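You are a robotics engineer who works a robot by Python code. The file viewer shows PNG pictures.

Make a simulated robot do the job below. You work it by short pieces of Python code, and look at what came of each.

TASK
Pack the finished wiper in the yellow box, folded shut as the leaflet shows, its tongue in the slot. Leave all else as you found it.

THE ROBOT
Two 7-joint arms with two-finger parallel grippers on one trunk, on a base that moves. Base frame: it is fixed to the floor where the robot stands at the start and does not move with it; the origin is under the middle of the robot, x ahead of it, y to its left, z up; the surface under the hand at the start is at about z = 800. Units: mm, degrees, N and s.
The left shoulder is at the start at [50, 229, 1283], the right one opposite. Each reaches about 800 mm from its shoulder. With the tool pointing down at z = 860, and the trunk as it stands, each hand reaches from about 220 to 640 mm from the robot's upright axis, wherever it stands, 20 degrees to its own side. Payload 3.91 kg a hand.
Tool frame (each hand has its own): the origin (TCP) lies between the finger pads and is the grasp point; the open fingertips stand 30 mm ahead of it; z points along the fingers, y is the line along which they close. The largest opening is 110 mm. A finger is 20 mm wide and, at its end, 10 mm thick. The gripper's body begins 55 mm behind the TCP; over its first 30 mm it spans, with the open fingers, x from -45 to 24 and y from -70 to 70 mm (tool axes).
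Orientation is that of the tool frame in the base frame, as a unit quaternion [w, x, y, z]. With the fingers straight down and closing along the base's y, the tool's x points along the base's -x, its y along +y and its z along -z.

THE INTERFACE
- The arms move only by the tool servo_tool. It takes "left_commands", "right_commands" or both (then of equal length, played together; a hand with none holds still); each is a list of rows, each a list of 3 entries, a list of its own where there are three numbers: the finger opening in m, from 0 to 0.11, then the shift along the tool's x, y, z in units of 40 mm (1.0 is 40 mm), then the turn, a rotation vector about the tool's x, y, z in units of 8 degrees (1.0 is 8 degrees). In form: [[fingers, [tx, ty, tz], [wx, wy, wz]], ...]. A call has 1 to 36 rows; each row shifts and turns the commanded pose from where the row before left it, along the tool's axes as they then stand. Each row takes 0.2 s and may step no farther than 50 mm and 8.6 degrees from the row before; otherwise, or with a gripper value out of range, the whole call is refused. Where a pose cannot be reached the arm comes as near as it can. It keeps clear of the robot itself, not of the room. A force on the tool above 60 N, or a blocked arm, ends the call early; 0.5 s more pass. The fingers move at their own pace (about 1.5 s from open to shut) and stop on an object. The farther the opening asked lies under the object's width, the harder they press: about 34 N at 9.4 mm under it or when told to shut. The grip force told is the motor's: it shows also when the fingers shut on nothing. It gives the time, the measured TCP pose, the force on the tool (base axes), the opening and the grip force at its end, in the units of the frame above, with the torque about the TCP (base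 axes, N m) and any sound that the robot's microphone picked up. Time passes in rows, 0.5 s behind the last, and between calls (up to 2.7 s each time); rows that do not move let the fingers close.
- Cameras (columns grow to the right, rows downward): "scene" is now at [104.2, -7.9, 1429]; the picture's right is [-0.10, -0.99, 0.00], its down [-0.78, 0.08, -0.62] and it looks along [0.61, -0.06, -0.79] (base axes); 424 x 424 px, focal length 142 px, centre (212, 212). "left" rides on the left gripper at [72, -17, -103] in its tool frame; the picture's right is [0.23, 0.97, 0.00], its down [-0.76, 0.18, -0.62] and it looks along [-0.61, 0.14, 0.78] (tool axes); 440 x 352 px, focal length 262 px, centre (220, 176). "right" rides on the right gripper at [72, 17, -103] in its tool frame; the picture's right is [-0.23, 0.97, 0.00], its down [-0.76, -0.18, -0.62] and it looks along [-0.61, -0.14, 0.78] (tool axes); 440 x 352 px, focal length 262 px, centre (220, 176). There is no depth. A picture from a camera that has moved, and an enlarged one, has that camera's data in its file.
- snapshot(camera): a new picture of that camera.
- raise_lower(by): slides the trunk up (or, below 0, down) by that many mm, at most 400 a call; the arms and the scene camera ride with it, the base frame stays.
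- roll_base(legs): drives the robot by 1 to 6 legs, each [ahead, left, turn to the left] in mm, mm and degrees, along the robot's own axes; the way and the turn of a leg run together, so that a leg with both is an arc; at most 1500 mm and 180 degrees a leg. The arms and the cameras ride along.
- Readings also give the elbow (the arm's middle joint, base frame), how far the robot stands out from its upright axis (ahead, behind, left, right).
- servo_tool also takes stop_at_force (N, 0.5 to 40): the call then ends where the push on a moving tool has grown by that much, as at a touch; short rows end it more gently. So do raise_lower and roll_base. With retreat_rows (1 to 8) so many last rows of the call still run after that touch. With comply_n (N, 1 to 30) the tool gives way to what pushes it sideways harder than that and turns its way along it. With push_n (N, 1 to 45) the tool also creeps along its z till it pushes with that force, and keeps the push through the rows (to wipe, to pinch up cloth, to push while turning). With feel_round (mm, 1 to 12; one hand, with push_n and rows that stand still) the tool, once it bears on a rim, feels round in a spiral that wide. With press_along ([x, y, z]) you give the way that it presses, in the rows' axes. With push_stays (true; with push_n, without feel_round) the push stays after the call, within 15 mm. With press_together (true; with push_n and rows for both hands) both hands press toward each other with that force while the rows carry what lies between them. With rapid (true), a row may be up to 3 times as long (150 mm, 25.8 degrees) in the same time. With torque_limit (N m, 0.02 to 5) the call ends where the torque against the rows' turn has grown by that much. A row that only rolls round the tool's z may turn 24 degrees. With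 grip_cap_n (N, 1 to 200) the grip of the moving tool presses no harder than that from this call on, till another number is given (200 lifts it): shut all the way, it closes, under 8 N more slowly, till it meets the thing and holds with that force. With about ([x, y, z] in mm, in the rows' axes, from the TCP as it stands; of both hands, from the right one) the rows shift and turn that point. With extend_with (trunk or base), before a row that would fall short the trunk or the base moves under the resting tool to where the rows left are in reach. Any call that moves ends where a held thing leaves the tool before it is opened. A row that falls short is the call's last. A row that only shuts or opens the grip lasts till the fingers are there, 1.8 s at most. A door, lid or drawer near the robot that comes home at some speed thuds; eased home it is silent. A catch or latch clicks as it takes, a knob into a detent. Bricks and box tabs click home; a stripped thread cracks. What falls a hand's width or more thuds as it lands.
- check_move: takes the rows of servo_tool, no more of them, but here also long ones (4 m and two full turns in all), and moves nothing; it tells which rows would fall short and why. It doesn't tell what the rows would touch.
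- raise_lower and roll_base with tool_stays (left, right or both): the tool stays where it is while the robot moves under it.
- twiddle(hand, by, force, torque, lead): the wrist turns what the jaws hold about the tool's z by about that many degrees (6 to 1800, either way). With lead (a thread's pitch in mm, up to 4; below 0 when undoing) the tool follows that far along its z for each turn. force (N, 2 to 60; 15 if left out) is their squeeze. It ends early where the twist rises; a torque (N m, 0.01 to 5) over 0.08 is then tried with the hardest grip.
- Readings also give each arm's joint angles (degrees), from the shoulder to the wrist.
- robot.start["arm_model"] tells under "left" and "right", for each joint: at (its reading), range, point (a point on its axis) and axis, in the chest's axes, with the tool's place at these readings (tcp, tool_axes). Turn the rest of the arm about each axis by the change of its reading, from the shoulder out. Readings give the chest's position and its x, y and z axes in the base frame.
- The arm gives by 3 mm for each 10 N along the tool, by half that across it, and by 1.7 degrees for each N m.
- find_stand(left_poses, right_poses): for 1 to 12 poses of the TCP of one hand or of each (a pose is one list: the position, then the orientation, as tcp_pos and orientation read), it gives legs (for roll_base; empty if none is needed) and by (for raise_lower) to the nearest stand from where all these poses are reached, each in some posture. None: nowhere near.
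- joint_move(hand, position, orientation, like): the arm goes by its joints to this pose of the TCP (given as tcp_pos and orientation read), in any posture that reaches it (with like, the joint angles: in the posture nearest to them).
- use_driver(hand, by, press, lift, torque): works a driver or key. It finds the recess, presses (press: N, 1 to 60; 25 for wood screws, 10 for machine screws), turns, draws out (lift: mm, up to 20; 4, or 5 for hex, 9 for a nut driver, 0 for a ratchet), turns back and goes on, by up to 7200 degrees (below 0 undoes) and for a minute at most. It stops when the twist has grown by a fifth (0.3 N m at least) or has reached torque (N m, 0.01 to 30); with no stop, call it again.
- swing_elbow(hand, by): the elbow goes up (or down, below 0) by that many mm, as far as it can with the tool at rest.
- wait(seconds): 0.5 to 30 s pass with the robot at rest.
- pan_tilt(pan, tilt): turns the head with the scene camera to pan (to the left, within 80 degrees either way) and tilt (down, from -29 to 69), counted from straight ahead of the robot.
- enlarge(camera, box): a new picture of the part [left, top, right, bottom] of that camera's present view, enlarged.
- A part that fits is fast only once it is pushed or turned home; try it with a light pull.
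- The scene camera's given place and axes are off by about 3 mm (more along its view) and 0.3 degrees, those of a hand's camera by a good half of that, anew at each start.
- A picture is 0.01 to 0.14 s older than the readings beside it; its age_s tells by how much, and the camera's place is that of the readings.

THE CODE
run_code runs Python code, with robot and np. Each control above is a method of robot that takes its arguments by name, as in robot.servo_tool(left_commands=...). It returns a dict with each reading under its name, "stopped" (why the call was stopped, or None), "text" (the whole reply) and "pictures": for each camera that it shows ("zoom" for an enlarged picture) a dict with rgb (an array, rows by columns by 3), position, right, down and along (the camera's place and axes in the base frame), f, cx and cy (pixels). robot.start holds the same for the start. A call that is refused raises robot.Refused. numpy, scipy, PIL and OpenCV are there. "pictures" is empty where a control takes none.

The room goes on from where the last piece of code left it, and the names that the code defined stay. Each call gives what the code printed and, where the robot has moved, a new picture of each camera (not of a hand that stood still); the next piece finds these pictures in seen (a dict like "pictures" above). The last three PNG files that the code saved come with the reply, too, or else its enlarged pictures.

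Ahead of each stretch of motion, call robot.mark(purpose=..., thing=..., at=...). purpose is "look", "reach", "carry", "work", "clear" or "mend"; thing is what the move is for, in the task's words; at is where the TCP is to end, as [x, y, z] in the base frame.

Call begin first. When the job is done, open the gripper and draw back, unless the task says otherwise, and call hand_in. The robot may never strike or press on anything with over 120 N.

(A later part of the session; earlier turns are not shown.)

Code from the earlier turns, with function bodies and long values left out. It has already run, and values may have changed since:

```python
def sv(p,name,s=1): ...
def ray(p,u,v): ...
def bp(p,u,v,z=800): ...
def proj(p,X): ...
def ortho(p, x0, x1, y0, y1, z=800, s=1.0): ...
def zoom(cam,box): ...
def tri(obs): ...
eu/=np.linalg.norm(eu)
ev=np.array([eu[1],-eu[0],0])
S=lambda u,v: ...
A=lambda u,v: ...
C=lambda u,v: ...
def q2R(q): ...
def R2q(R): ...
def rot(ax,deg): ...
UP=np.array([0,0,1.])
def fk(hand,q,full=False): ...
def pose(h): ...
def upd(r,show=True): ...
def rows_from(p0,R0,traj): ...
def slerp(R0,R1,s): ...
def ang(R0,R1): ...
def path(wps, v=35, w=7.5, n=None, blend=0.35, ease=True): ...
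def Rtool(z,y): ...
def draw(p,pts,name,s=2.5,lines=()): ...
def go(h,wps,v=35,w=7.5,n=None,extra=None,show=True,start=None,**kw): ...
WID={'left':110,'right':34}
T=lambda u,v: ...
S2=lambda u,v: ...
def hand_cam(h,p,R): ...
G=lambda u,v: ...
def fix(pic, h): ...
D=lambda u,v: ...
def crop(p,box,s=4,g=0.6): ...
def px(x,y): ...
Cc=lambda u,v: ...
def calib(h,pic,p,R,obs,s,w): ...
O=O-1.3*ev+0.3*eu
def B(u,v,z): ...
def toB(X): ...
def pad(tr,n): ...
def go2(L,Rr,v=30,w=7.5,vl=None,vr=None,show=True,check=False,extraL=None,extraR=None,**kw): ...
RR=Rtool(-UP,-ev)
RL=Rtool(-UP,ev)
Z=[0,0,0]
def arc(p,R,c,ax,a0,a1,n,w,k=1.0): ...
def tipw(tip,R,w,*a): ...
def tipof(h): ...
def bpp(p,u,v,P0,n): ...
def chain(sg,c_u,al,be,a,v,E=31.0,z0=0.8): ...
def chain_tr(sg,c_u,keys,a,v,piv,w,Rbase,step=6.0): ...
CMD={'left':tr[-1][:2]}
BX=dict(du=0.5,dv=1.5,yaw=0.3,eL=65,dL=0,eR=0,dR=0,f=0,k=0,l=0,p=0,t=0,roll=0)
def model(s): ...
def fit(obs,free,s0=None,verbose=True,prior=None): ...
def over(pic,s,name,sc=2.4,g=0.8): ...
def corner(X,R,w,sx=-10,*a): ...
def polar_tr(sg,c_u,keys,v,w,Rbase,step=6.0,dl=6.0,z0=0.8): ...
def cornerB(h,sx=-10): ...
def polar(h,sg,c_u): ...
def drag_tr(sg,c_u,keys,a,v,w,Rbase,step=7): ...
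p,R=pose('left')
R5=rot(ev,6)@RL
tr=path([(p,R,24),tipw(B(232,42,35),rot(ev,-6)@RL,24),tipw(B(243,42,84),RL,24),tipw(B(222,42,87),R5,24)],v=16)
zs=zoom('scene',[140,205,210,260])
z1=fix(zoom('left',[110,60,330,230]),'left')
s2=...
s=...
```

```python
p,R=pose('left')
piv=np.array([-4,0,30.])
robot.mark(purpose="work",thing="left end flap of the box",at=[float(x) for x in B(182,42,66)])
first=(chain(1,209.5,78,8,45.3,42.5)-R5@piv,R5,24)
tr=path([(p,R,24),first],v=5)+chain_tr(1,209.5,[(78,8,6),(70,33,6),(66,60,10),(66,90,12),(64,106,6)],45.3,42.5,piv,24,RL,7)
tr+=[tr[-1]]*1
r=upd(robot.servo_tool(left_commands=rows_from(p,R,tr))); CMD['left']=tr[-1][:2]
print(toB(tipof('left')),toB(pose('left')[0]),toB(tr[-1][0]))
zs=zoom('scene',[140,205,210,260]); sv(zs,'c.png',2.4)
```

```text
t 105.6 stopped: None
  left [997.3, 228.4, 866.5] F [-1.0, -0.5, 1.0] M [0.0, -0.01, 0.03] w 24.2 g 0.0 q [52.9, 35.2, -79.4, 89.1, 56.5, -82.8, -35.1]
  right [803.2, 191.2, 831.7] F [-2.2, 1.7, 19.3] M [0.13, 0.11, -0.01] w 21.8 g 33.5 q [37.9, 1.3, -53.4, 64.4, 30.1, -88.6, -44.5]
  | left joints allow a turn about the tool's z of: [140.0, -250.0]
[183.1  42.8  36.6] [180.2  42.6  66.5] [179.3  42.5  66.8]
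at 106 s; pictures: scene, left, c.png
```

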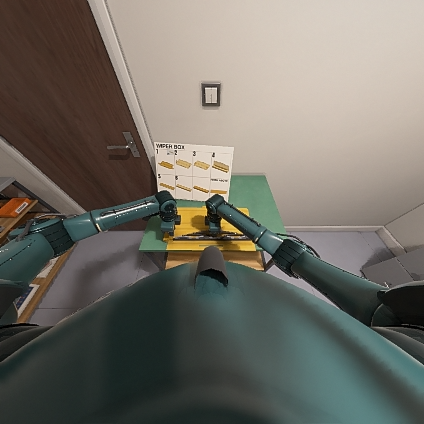

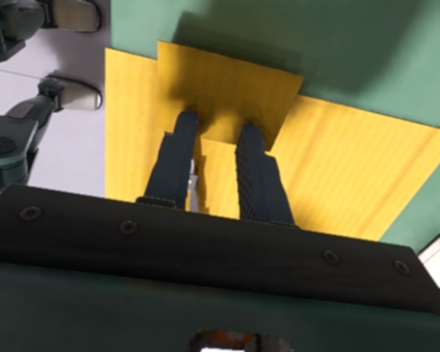

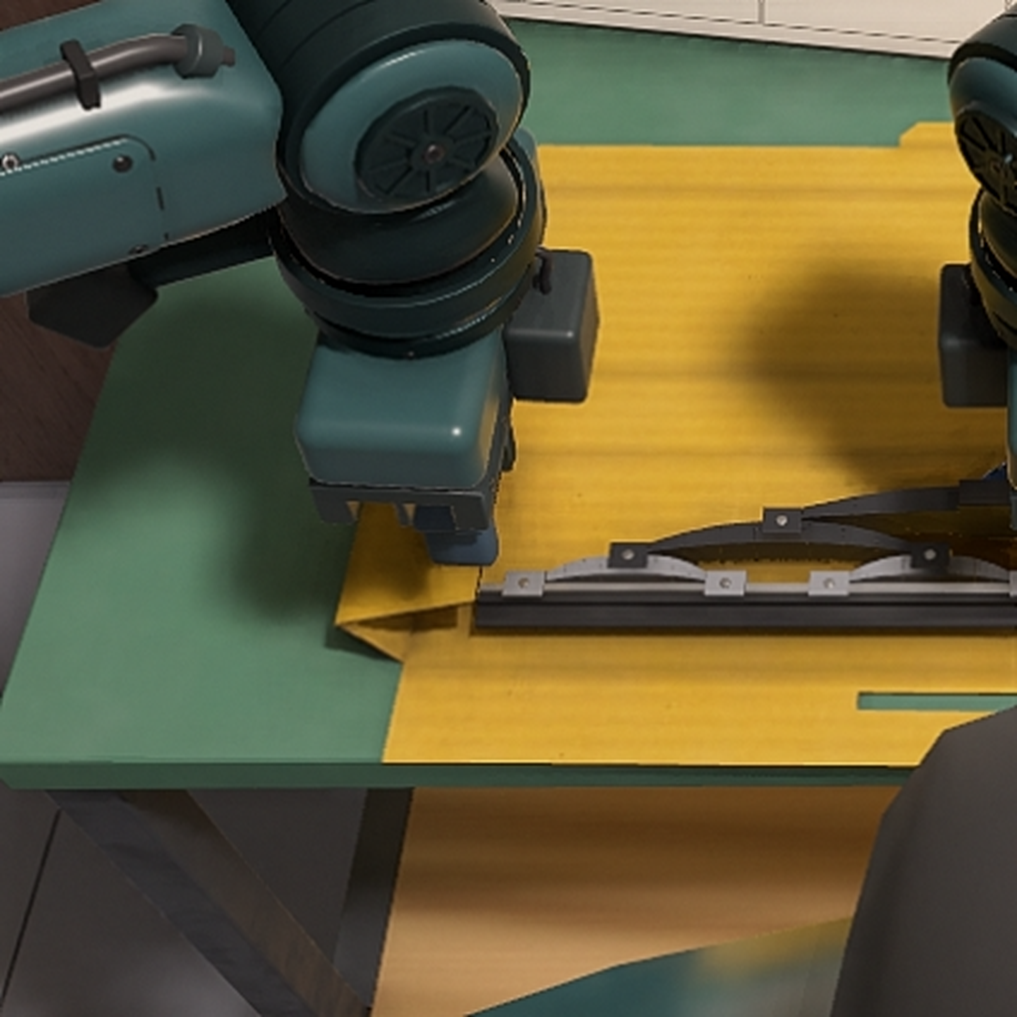

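```python
p,R=pose('left')
tr=path([(p,R,24),corner(B(197.5,42.5,28.5),RL,24,10),corner(B(203,42.5,21.5),RL,24,10),corner(B(207,42.5,18),RL,24,10)],v=4.5,w=3)
tr+=[tr[-1]]*1
r=upd(robot.servo_tool(left_commands=rows_from(p,R,tr))); CMD['left']=tr[-1][:2]
print(cornerB('left',10))
zs=zoom('scene',[140,205,210,260]); sv(zs,'c.png',2.4)
```

```text
t 107.5 stopped: None
  left [1013.1, 231.1, 849.5] F [-0.6, -0.3, 1.2] M [0.05, -0.01, -0.01] w 24.4 g 0.6 q [50.0, 38.3, -77.6, 87.2, 59.2, -75.9, -40.5]
  right [803.3, 191.2, 831.7] F [-2.7, 2.1, 19.2] M [0.17, 0.08, -0.02] w 21.8 g 34.0 q [37.9, 1.3, -53.4, 64.4, 30.1, -88.6, -44.5]
  | left joints allow a turn about the tool's z of: [140.0, -260.0]
[206.4  41.6  19.6]
at 108 s; pictures: scene, left, c.png
```

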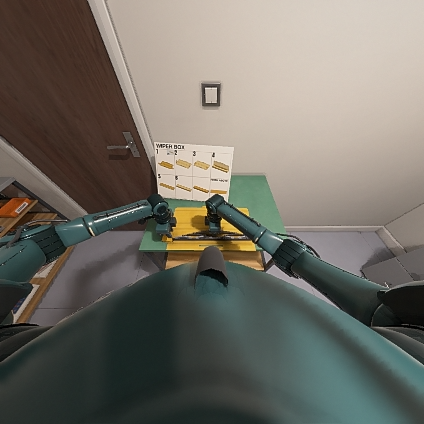

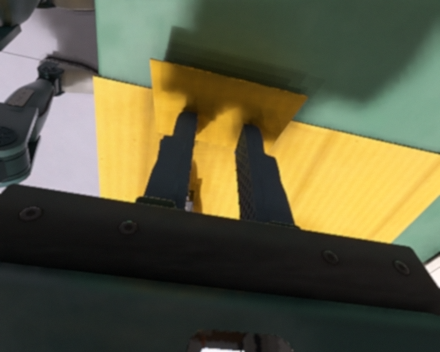

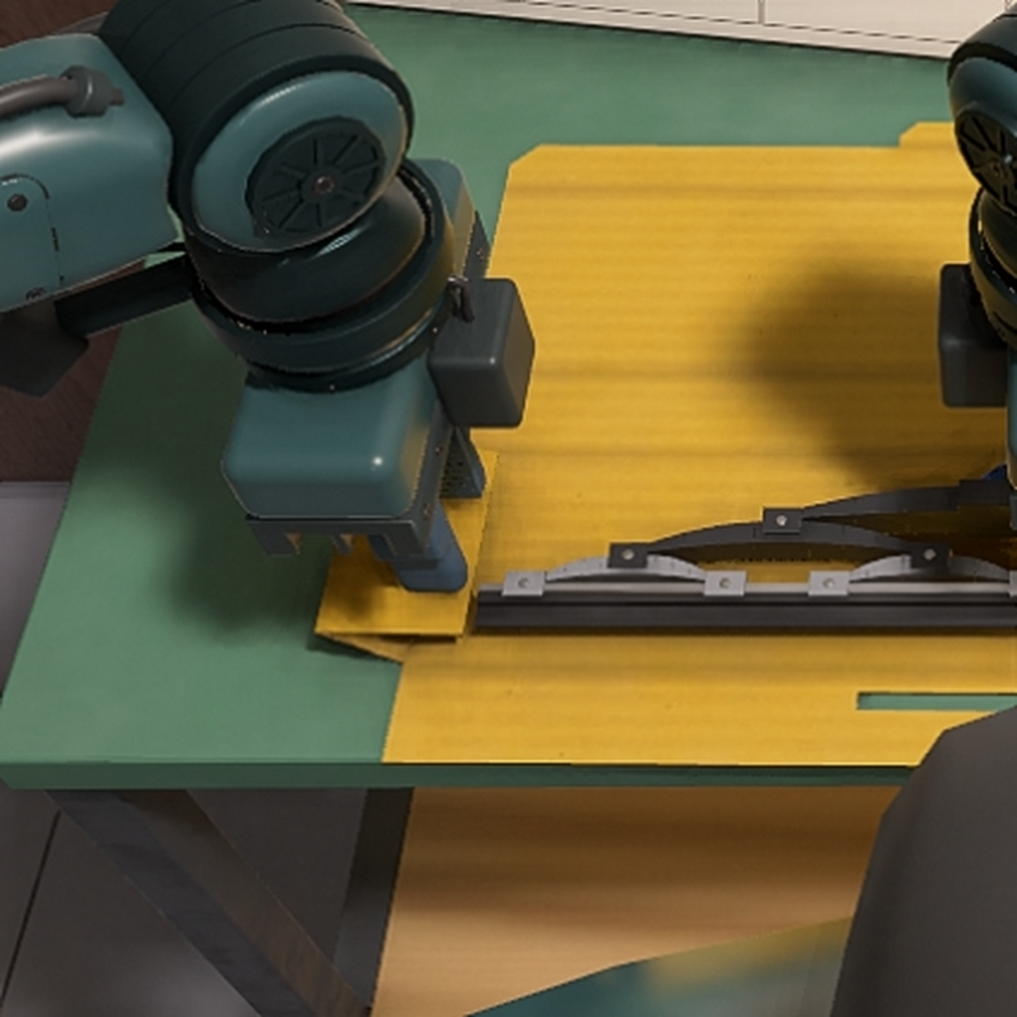

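```python
s2=fit([(zs,2.4,{'DfL':(463,634),'DbL':(497,452),'EfL':(316,631),'BfL':(404,661),'FL':(383,762),'S0L':(858,693),'P0L':(511,165)})],['du','dv','eL','dL'],dict(BX,eL=40,dL=145,yaw=0.5))
p,R=pose('left')
robot.mark(purpose="clear",thing="left end flap of the box",at=[float(x) for x in B(165,42,115)])
tr=path([(p,R,24),tipw(B(184,42,33),RL,24,0.7),tipw(B(170,42,55),RL,24),tipw(B(160,42,85),RL,24)],v=12)
r=upd(robot.servo_tool(left_commands=rows_from(p,R,tr))); CMD['left']=tr[-1][:2]
zs=zoom('scene',[140,205,210,260]); sv(zs,'c.png',2.4)
z1=fix(zoom('left',[110,0,330,176]),'left'); sv(z1,'a.png',2)
```

```text
{'du': -0.6, 'dv': -0.4, 'eL': 42.5, 'dL': 150.8} res mm [-0.  -0.5  0.3  0.5 -0.1  0.4 -0.5  0.6 -0.4 -0.4  1.7 -1.1 -1.   0.5]
t 110.2 stopped: None
  left [979.2, 224.9, 915.3] F [-0.4, 0.7, 0.0] M [0.01, -0.01, -0.01] w 24.4 g 0.1 q [55.0, 36.8, -74.9, 94.3, 62.5, -85.5, -35.0]
  right [803.3, 191.2, 831.7] F [-2.6, 1.7, 18.9] M [0.14, 0.08, 0.01] w 21.8 g 34.1 q [37.9, 1.3, -53.4, 64.4, 30.1, -88.6, -44.5]
  | left joints allow a turn about the tool's z of: [140.0, -250.0]
at 110 s; pictures: scene, left, c.png, a.png
```

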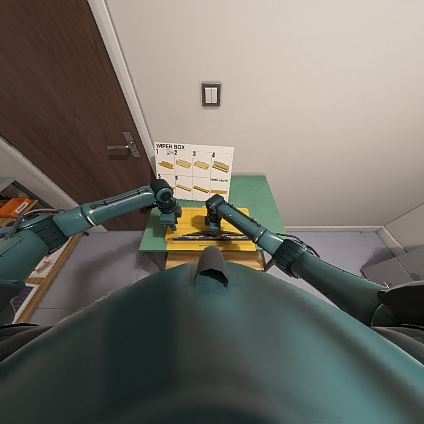

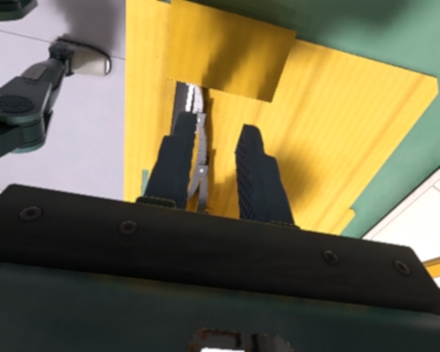

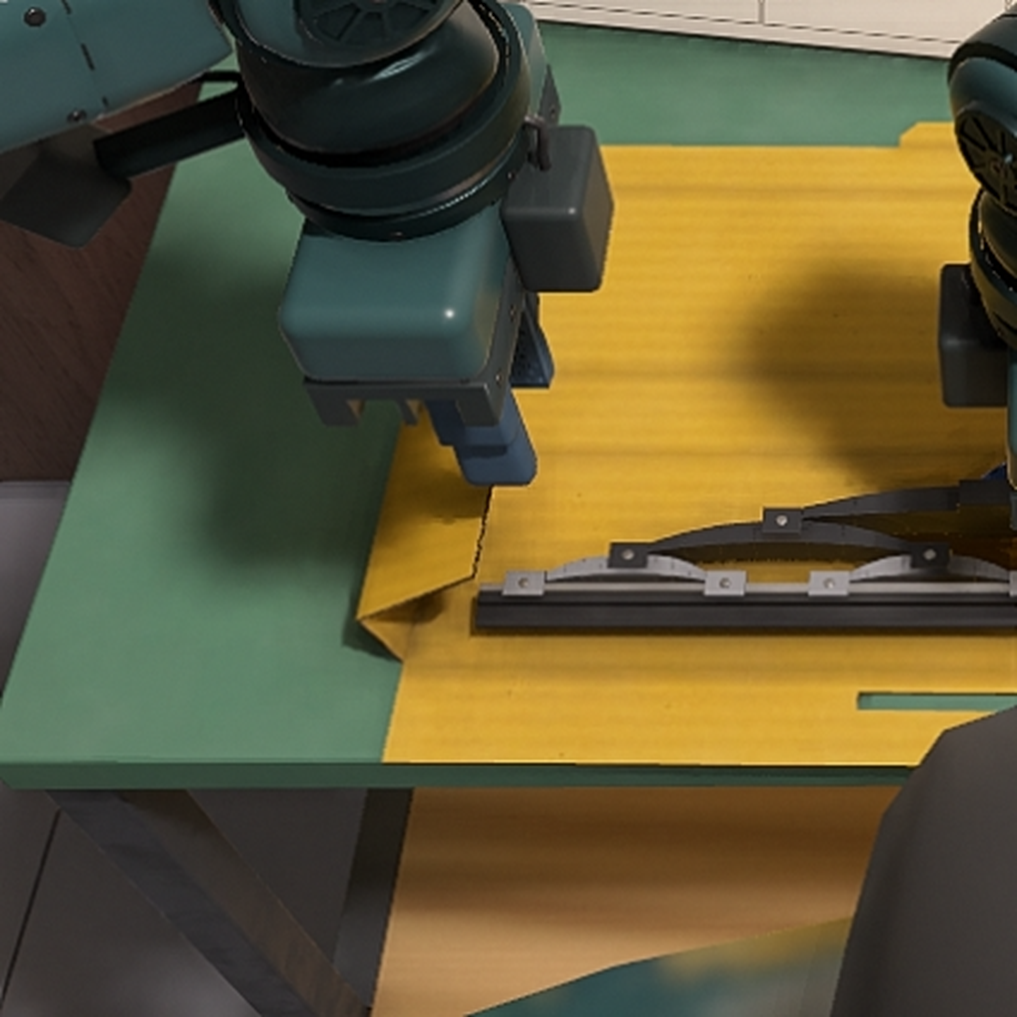

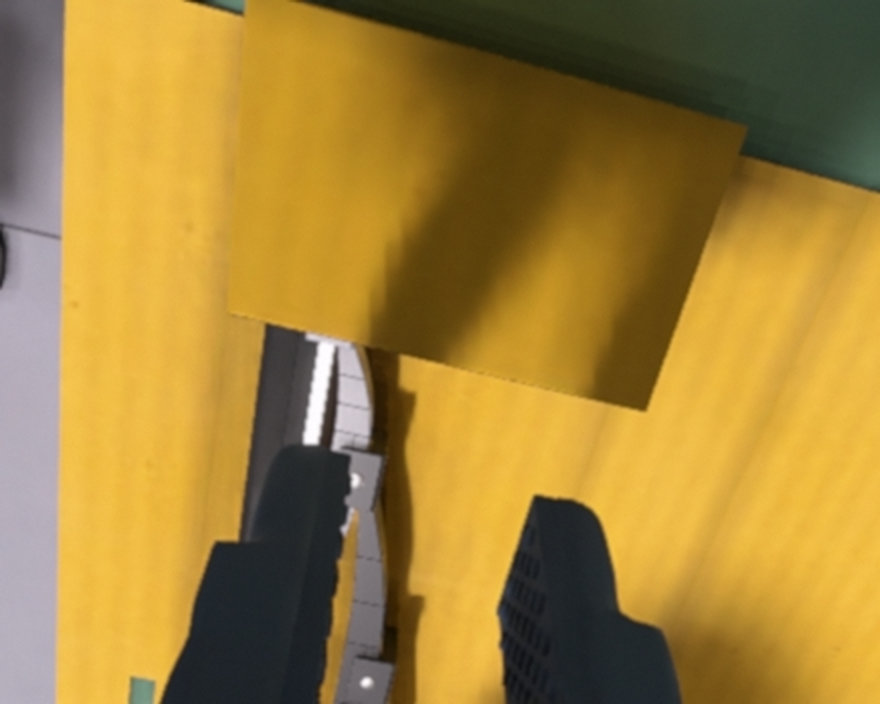

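```python
s2=fit([(zs,2.4,{'DfL':(473,576),'EfL':(357,619),'BfL':(404,661),'FL':(383,762),'S0L':(858,693),'P0L':(511,165)})],['du','dv','eL','dL'],dict(BX,eL=75,dL=80,yaw=0.5))
s=fit([(z1,2,{'DfL':(229,314),'DbL':(646,409),'EbL':(746,127)})],['eL','dL','dv'],dict(BX,eL=75,dL=80,yaw=0.5,du=0.5,dv=2))
```

```text
{'du': -0.6, 'dv': -0.5, 'eL': 76.1, 'dL': 77.9} res mm [ 0.2 -0.3 -0.2  0.2 -0.4  0.7 -0.4 -0.3  1.7 -1.  -1.   0.5]
{'eL': 76.8, 'dL': 75.1, 'dv': 3.0} res mm [ 0.1 -0.4 -0.2  0.3  0.1  0.2]
at 110 s; pictures: none, as the robot has not moved
```

```python
def Rfront(lean,xs=-1):  # leaning toward the robot, fingers closing along the box
    z=-UP*np.cos(np.radians(lean))+ev*np.sin(np.radians(lean))
    return Rtool(z,eu*(-xs))
RH=Rfront(42); print(RH.round(2))
pr_,Rr_=pose('right'); pl,Rl=pose('left')
robot.mark(purpose="carry",thing="wiper",at=[float(x) for x in B(6,61,31.5)])
up=np.array([0,0,8.5])
trR=[(pr_+up*0.6,Rr_,0),(pr_+up,Rr_,0)]+[(pr_+up+d*eu,Rr_,0) for d in (4,11,18,23)]+[(pr_+up*0.72+23*eu,Rr_,0)]*2
r=upd(robot.servo_tool(right_commands=rows_from(pr_,Rr_,trR)))
print(toB(pose('right')[0]))
```

```text
[[-0.07  1.    0.07]
 [ 0.74  0.1  -0.67]
 [-0.67 -0.   -0.74]]
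t 111.9 stopped: None
  left [978.9, 224.9, 913.3] F [0.8, -0.3, 0.4] M [0.02, -0.04, 0.01] w 24.4 g 0.0 q [54.9, 36.8, -74.9, 94.4, 62.4, -85.4, -34.9]
  right [823.2, 193.5, 831.2] F [-4.5, -0.1, 9.3] M [0.05, 0.03, 0.03] w 21.8 g 34.2 q [39.0, -2.1, -54.1, 60.8, 29.3, -88.1, -43.5]
  | right joints allow a turn about the tool's z of: [140.0, -140.0]
[ 3.5 60.4 31.2]
at 112 s; pictures: scene, right
```

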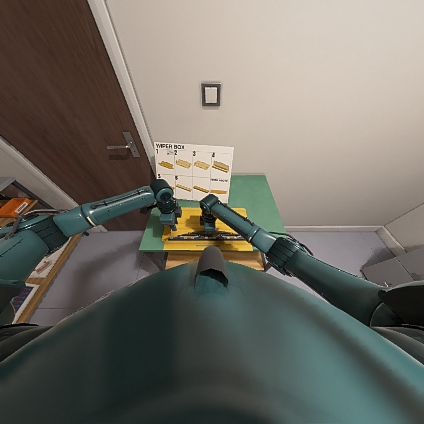

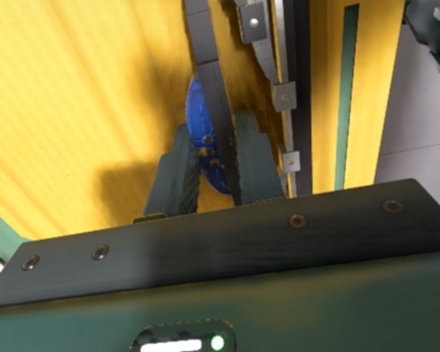

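```python
zs=zoom('scene',[140,190,280,265]); sv(zs,'c.png',3)
z2=fix(zoom('right',[250,0,440,190]),'right'); sv(z2,'a.png',2)
```

```text
at 112 s; pictures: c.png, a.png
```

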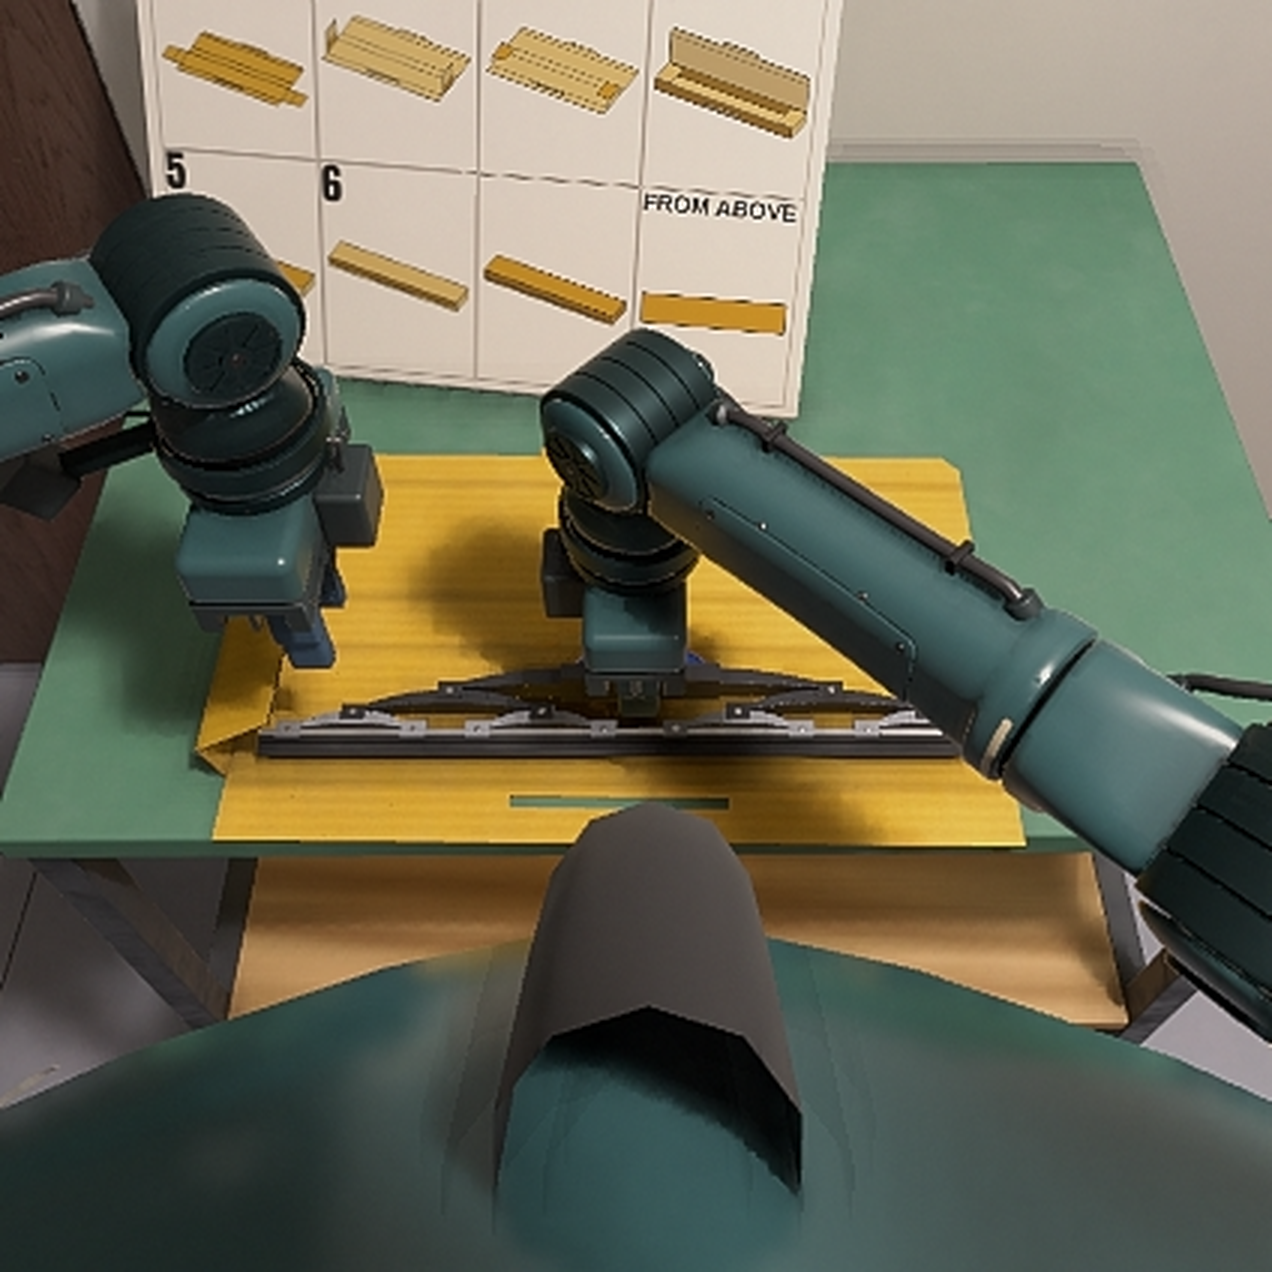

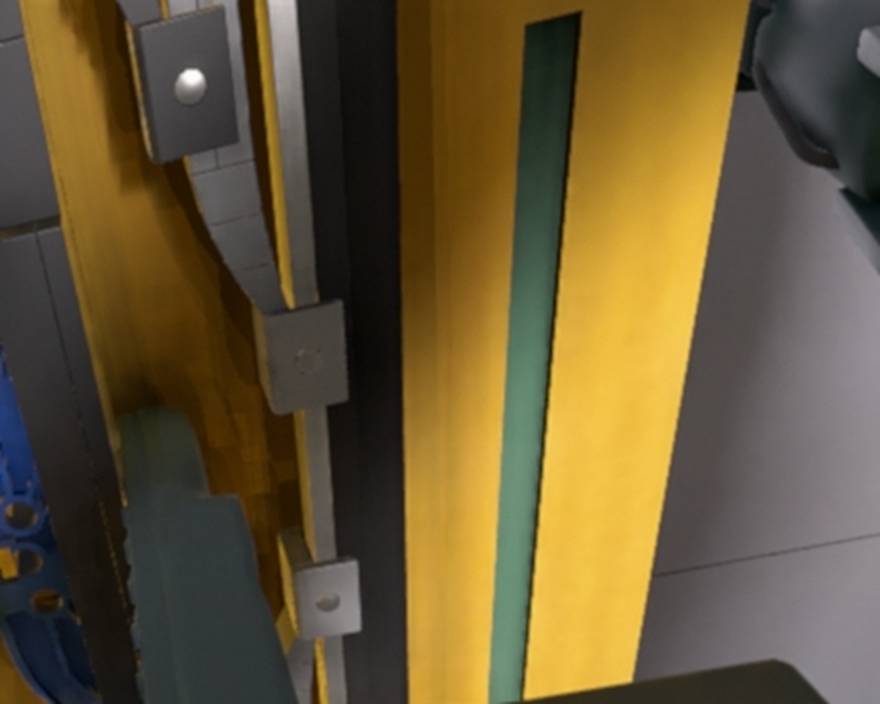

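```python
s2=fit([(zs,3,{'FL':(212,840),'FR':(1026,845),'S0L':(510,795),'S0R':(729,799),'P0R':(961,470),'P1R':(943,459),'BfL':(225,774),'EfL':(195,751),'DfL':(268,725)})],['du','dv','yaw','eL','dL'],dict(BX,eL=76,dL=77))
for uv in [(526,27),(582,11)]: print(toB(bp(z2,uv[0]/2,uv[1]/2,801.5)))
for uv in [(748,5),(634,680)]: print(toB(bp(z2,uv[0]/2,uv[1]/2,801.5)))
pr_,Rr_=pose('right')
up=np.array([0,0,11.])
trR=[(pr_+up*0.6,Rr_,0),(pr_+up,Rr_,0),(pr_+up,Rr_,0)]+[(pr_+up+d*eu,Rr_,0) for d in (4,11,15.5)]
r=upd(robot.servo_tool(right_commands=rows_from(pr_,Rr_,trR)))
print(toB(pose('right')[0]))
```

```text
{'du': 13.9, 'dv': -0.6, 'yaw': 0.8, 'eL': 76.2, 'dL': 79.7} res mm [-1.2 -0.7  1.3 -0.   0.7  0.2 -0.5 -1.1  0.4  0.6  0.1 -0.4 -0.6  1.7
 -0.5 -0.5  0.4 -0.5]
[-40.5  -6.7   1.5]
[-40.7 -12.9   1.5]
[-36.9 -31.2   1.5]
[ 66.2 -31.1   1.5]
t 113.5 stopped: None
  left [979.3, 224.4, 912.8] F [0.2, -0.5, -0.1] M [0.01, -0.01, 0.02] w 24.4 g 0.1 q [55.0, 36.8, -74.9, 94.4, 62.4, -85.4, -34.9]
  right [840.7, 195.5, 837.1] F [0.3, 0.0, -2.4] M [-0.02, -0.04, 0.0] w 21.8 g 32.9 q [39.8, -4.3, -54.5, 59.5, 28.9, -88.5, -42.5]
  | right joints allow a turn about the tool's z of: [140.0, -140.0]
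[21.1 60.1 37.1]
at 114 s; pictures: scene, right
```

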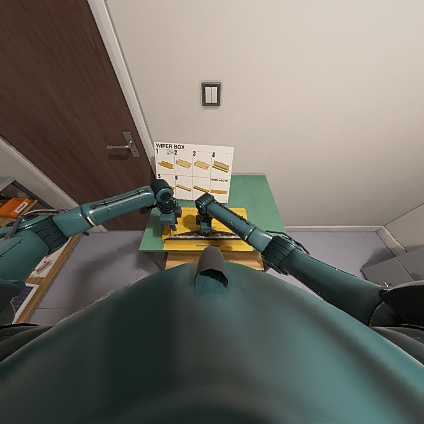

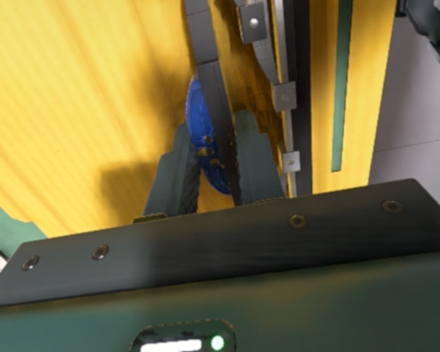

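```python
O0,eu0,ev0=O.copy(),eu.copy(),ev.copy()
def reframe(du,dv,yaw):
    global O,eu,ev,RL,RR
    O=B(du,dv,0); Rz=rot(UP,-yaw) if np.cross(eu,ev)[2]<0 else rot(UP,yaw)
    eu=Rz@eu; ev=Rz@ev; RR=Rtool(-UP,-ev); RL=Rtool(-UP,ev)
    BX.update(du=0,dv=0,yaw=0)
m_before=model(dict(BX,du=15.3,dv=2.5,yaw=0.7))['FL']
reframe(15.3,2.5,0.7); print(m_before,model(BX)['FL'])
BX.update(eL=76,dL=77)
RH=Rfront(42)
pr_,Rr_=pose('right'); pl,Rl=pose('left')
g=B(6.2,61,31.3)
trR=path([(pr_,Rr_,0),(g,RR,0)],v=3)+[(g,RR,32)]
r=upd(robot.servo_tool(right_commands=rows_from(pr_,Rr_,trR))); WID['right']=32
print(toB(pose('right')[0]))
Lw=[(pl+[0,0,4],Rl,20),tipw(B(120,48,80),slerp(Rl,RH,0.5),10),tipw(B(34,57,45),RH,0)]
Rw=[(B(6.2,61,65),RR,32),(B(-60,55,85),RR,70),(B(-262,39.6,60),RR,95),(B(-275,39.6,45),rot(ev,-2)@RR,92)]
go2(Lw,Rw,check=True)
```

```text
[1034.34154928  303.94517848  801.2       ] [1034.34154928  303.94517848  801.2       ]
t 115.0 stopped: None
  left [979.9, 225.7, 912.6] F [-0.1, 0.0, -0.4] M [0.03, 0.0, 0.02] w 24.4 g 0.0 q [54.9, 36.8, -74.9, 94.4, 62.4, -85.4, -34.9]
  right [840.8, 191.0, 831.4] F [0.4, 0.3, 0.6] M [0.01, -0.04, 0.04] w 31.7 g 0.0 q [40.1, -4.8, -54.2, 57.3, 28.9, -87.1, -42.9]
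  | right joints allow a turn about the tool's z of: [160.0, -140.0]
[ 6.2 62.  31.4]
16 every row is in reach
at 115 s; pictures: scene, right
```

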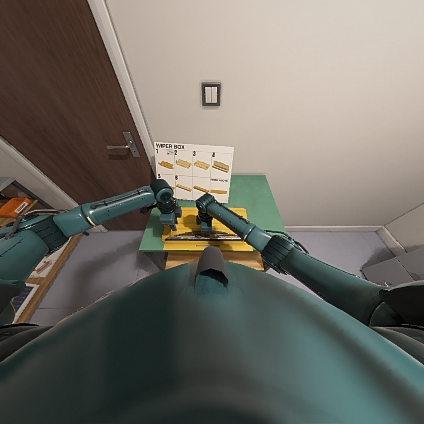

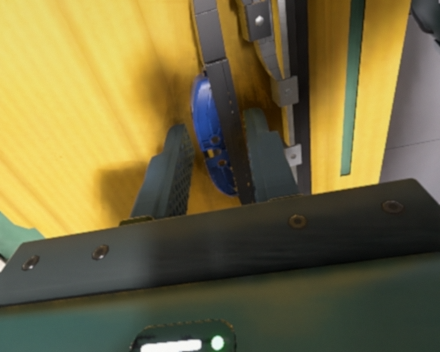

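```python
robot.mark(purpose="reach",thing="right end flap of the box",at=[float(x) for x in B(-275,39.6,45)])
r=go2(Lw,Rw)
print(toB(tipof('left')),toB(tipof('right')))
z2=fix(zoom('right',[110,50,330,226]),'right'); over(z2,BX,'a.png',2.4)
z1=fix(zoom('left',[110,50,330,226]),'left'); over(z1,BX,'b.png',2.4)
```

```text
t 119.3 stopped: None
  left [865.6, 218.3, 869.9] F [0.1, -0.3, 0.4] M [-0.01, 0.01, 0.01] w 0.3 g 26.4 q [22.5, 19.6, -63.2, 100.8, -9.1, -74.5, 66.3]
  right [558.0, 191.0, 845.2] F [0.1, 0.8, -0.2] M [0.01, -0.01, 0.0] w 92.3 g 0.1 q [26.6, 34.9, -41.0, 88.1, 41.4, -89.5, -58.4]
  | left joints allow a turn about the tool's z of: [310.0, -90.0]
  | right joints allow a turn about the tool's z of: [230.0, -120.0]
[33.1 57.  47.6] [-276.3   37.9   15.2]
at 119 s; pictures: scene, right, left, a.png, b.png
```

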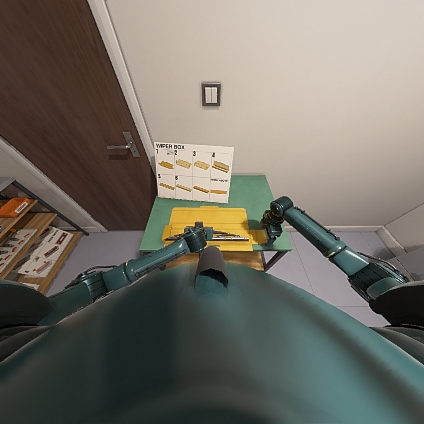

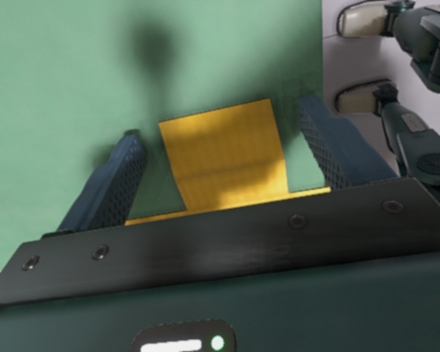

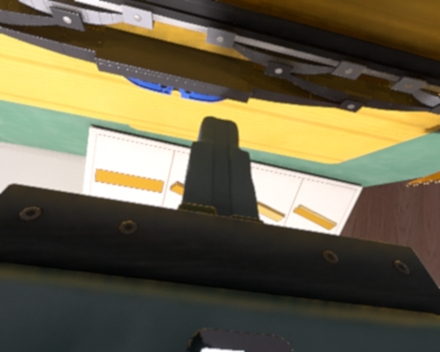

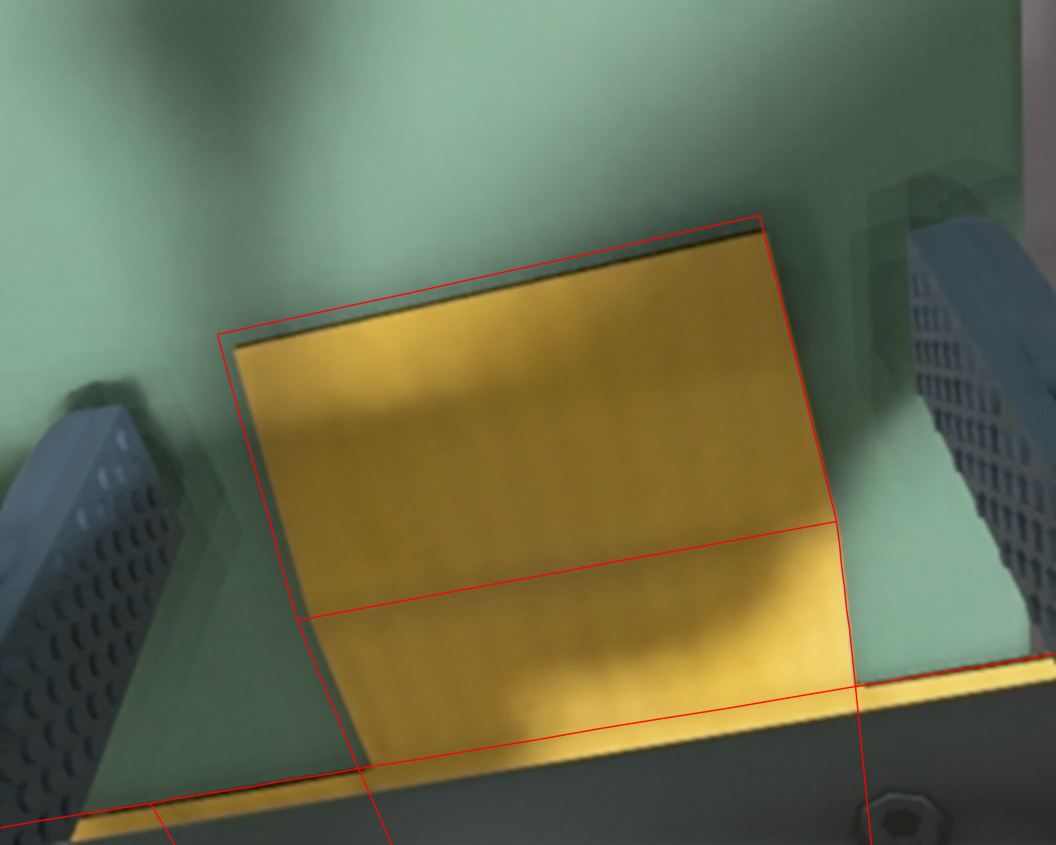

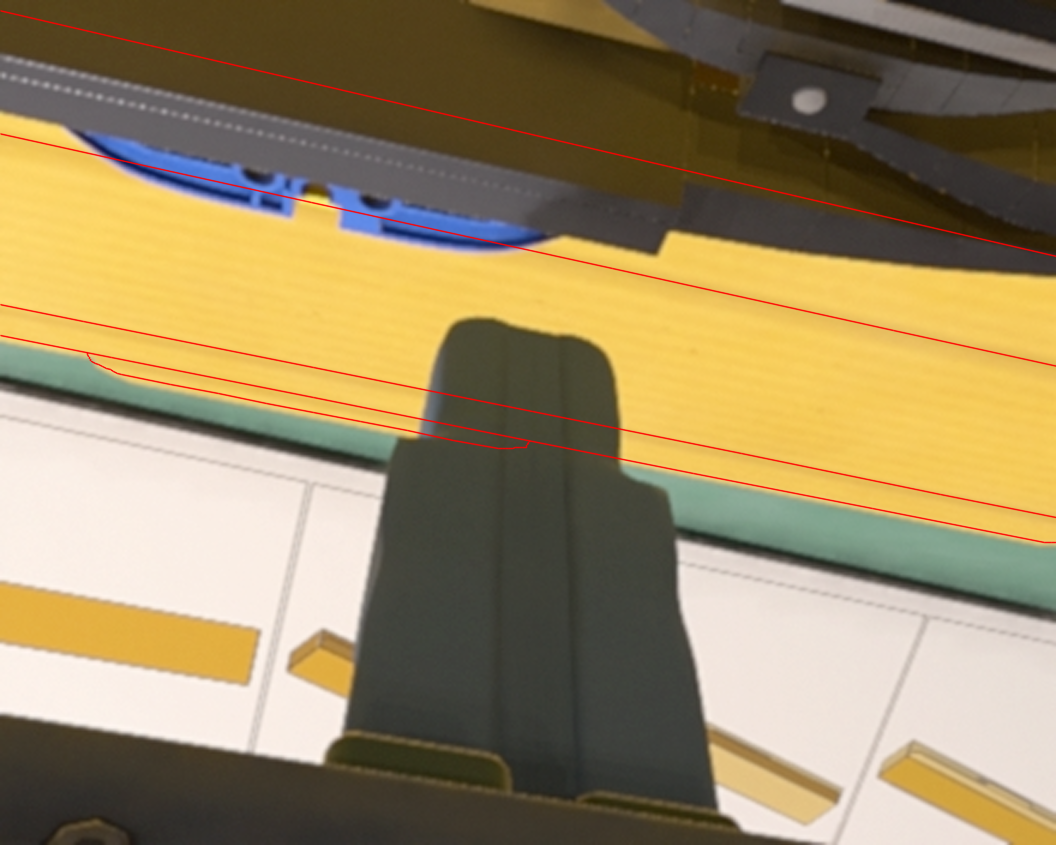

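```python
robot.mark(purpose="reach",thing="wiper (to hold the box down)",at=[float(x) for x in tipw(B(26,65,29),RH,0)[0]])
pl,Rl=pose('left')
tr=path([(pl,Rl,0),corner(B(26,57.5,24),RH,0,10)],v=8)
r=upd(robot.servo_tool(left_commands=rows_from(pl,Rl,tr)),False)
pl,Rl=pose('left'); dn=[float(x) for x in Rl.T@(-UP)]
r=upd(robot.servo_tool(left_commands=[[0,Z,Z]]*4,push_n=10,press_along=dn,push_stays=True))
print(cornerB('left',10))
robot.mark(purpose="reach",thing="right end flap of the box",at=[float(x) for x in B(-277,38.8,30)])
p,R=pose('right'); R2=rot(ev,-2)@RR
tr=path([(p,R,92),(B(-277,38.8,33),R2,82)],v=8)+[(B(-277,38.8,33-1.0*k),R2,82) for k in range(1,8)]
r=upd(robot.servo_tool(right_commands=rows_from(p,R,tr),stop_at_force=3.5))
print(toB(pose('right')[0]),pose('right')[1][2])
z2=fix(zoom('right',[110,70,330,226]),'right'); sv(z2,'a.png',2.2)
```

```text
t 121.6 stopped: None
  left [857.8, 207.9, 853.0] F [2.3, -2.3, 9.9] M [-0.2, -0.09, 0.04] w 0.3 g 26.7 q [23.4, 17.5, -64.4, 95.2, -10.7, -71.4, 68.4]
  right [558.1, 191.3, 845.3] F [-0.1, 0.4, 0.4] M [-0.04, -0.02, 0.04] w 92.3 g 0.1 q [26.6, 34.9, -41.0, 88.1, 41.4, -89.6, -58.4]
  | left joints allow a turn about the tool's z of: [310.0, -80.0]
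[24.7 59.7 24.2]
t 124.1 stopped: stopped in row 10 (right hand): the force on the tool changed by as much as was asked; the commanded pose now lies on the row's line, as far along as the tool got
  left [857.8, 208.0, 853.0] F [1.9, -1.9, 9.5] M [-0.19, -0.05, 0.02] w 0.3 g 26.3 q [23.3, 17.5, -64.4, 95.2, -10.9, -71.4, 68.5]
  right [556.8, 190.3, 830.9] F [0.3, 0.4, -0.2] M [0.0, -0.02, -0.02] w 81.9 g 0.0 q [26.5, 34.0, -41.7, 85.5, 40.4, -87.9, -58.6]
  | right joints allow a turn about the tool's z of: [230.0, -120.0]
  | stopped in row 10 (right hand): the force on the tool changed by as much as was asked; the commanded pose now lies on the row's line, as far along as the tool got
[-276.8   38.4   30.9] [ 0.03596378  0.00147599 -0.999352  ]
at 124 s; pictures: scene, right, left, a.png
```

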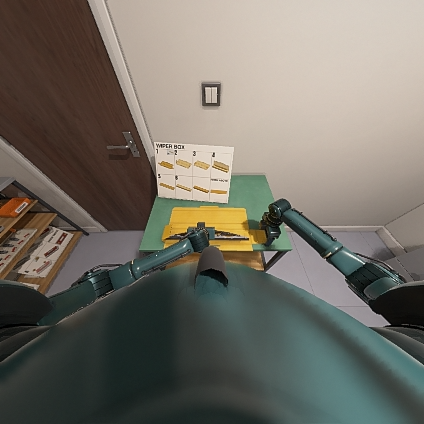

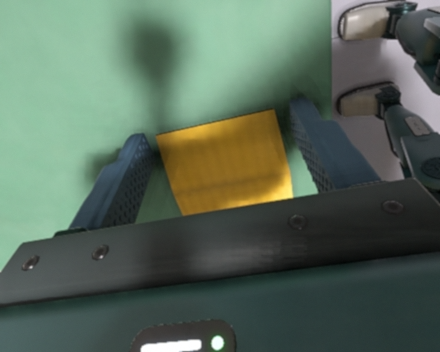

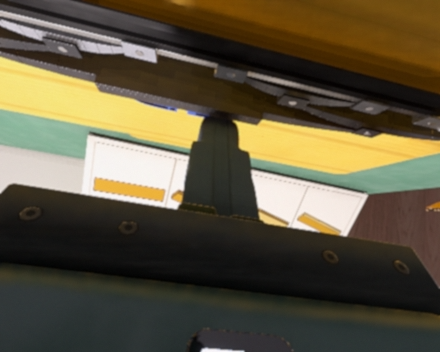

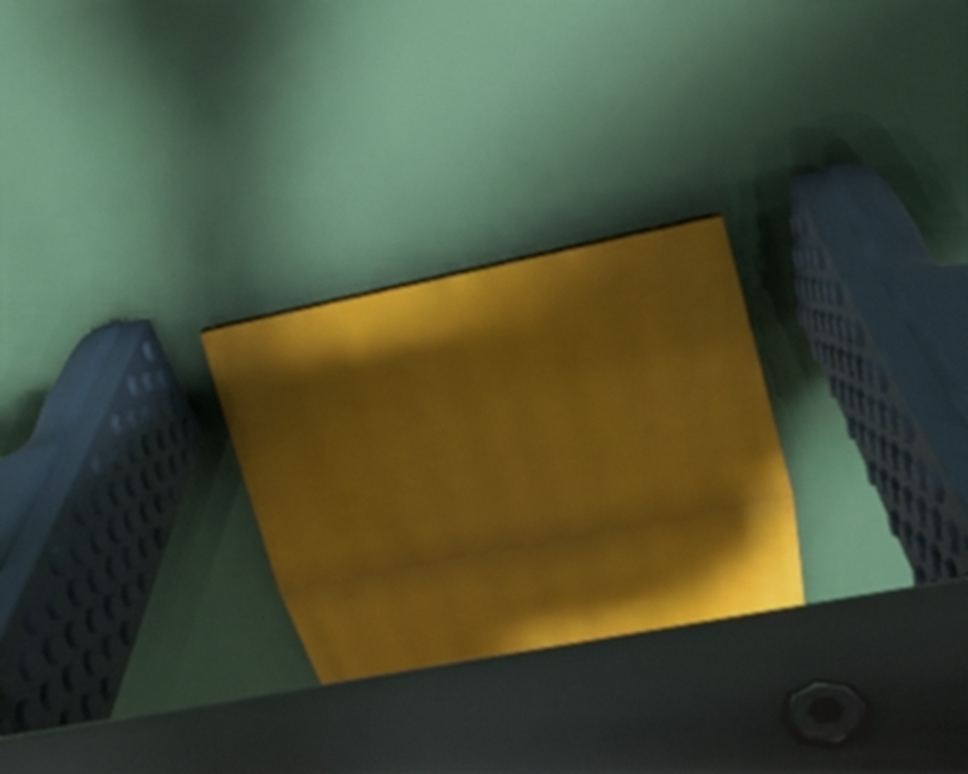

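```python
r=upd(robot.servo_tool(right_commands=[[0.082,Z,Z]]*2+[[0.0675,Z,Z]]*3,push_n=3))
WID['right']=67.5
p,R=pose('right'); print(toB(p))
aR=28.5; vR=toB(p)[1]
pivR=R.T@(chain(-1,208.7,0,0,aR,vR)-p); print(pivR)
tr=chain_tr(-1,208.7,[(0,0,2),(9,0,10)],aR,vR,pivR,67.5,RR,1.3)+chain_tr(-1,208.7,[(9,0,10),(34,0,33),(52,0,39)],aR,vR,pivR,67.5,RR,2.6)
rows=rows_from(p,R,tr); print(len(rows),robot.check_move(right_commands=rows)['text'])
z2=fix(zoom('right',[110,70,330,226]),'right'); sv(z2,'a.png',2.2)
```

```text
t 125.4 stopped: None
  left [857.7, 208.2, 853.0] F [0.9, -1.3, 11.2] M [-0.15, -0.08, 0.06] w 0.3 g 26.5 q [23.4, 17.5, -64.4, 95.1, -10.7, -71.4, 68.4]
  right [555.9, 188.6, 829.6] F [-0.5, 0.3, 3.0] M [0.06, -0.01, -0.03] w 71.3 g 12.5 q [26.6, 33.9, -41.8, 85.3, 40.4, -87.6, -59.1]
  | right joints allow a turn about the tool's z of: [230.0, -120.0]
[-277.8   40.1   29.6]
[-10.6771248   -0.0350462   28.43365141]
24 every row is in reach
at 125 s; pictures: scene, right, a.png
```

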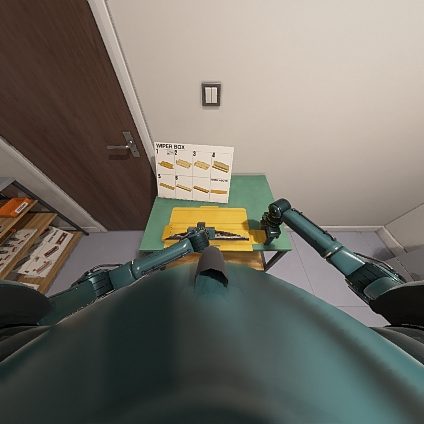

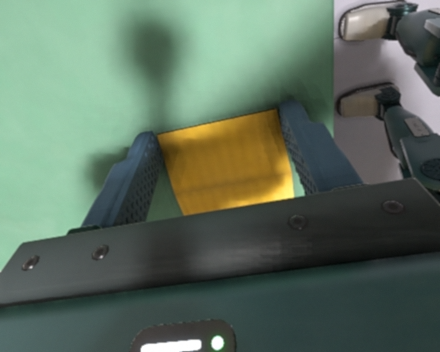

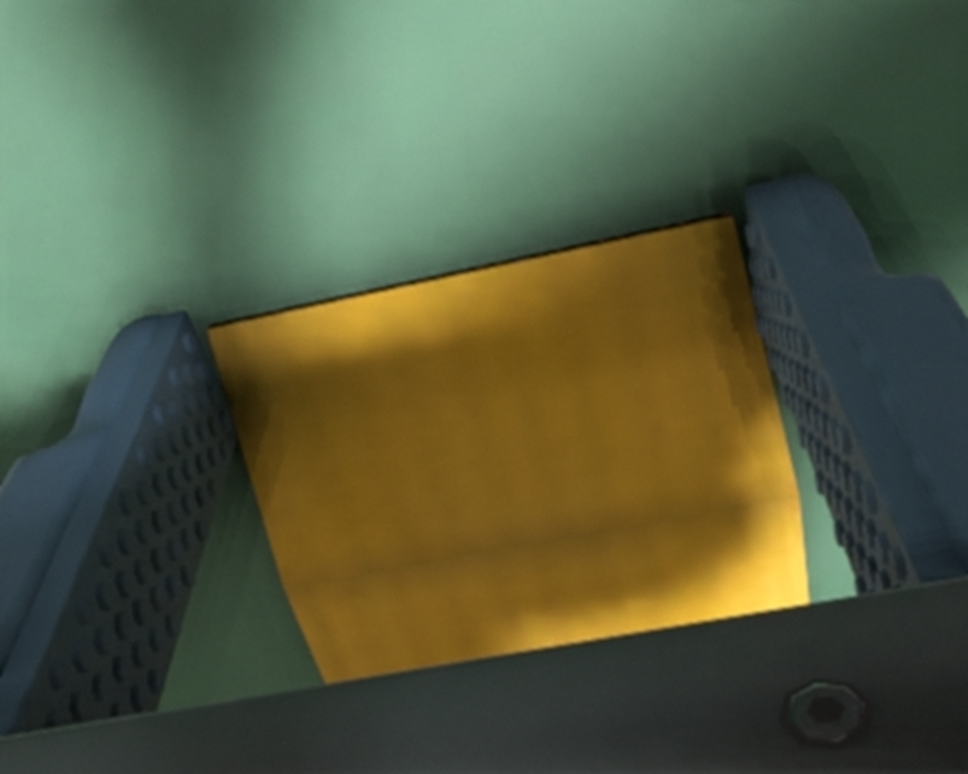

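```python
aR=30.5; pivR=R.T@(chain(-1,208.7,0,0,aR,vR)-p)
tr=chain_tr(-1,208.7,[(0,0,2),(9,0,10)],aR,vR,pivR,67.5,RR,1.3)+chain_tr(-1,208.7,[(9,0,10),(34,0,33),(52,0,39)],aR,vR,pivR,67.5,RR,2.6)
tr=[(a+UP*1.8*min(1,(i+1)/3),b,c) for i,(a,b,c) in enumerate(tr)]
robot.mark(purpose="work",thing="right end wall of the box",at=[float(x) for x in tr[-1][0]])
r=upd(robot.servo_tool(right_commands=rows_from(p,R,tr)))
print(toB(pose('right')[0]),toB(tr[-1][0]))
z2=fix(zoom('right',[110,70,330,226]),'right'); sv(z2,'a.png',2.2)
```

```text
t 127.8 stopped: stopped in row 10 (right hand): the held thing left the tool; the commanded pose is now the measured one
  left [859.5, 208.0, 854.3] F [1.4, -0.5, 11.0] M [-0.15, -0.06, 0.03] w 0.3 g 26.4 q [23.3, 17.5, -64.4, 95.2, -10.7, -71.5, 68.4]
  right [563.9, 191.1, 846.9] F [0.8, -1.3, 0.2] M [0.0, 0.0, 0.01] w 67.8 g 0.0 q [30.3, 31.1, -47.7, 87.1, 31.4, -96.8, -52.5]
  | right joints allow a turn about the tool's z of: [200.0, -130.0]
  | stopped in row 10 (right hand): the held thing left the tool; the commanded pose is now the measured one
[-269.7   38.2   46.9] [-235.4   40.1   78.7]
at 128 s; pictures: scene, right, a.png
```

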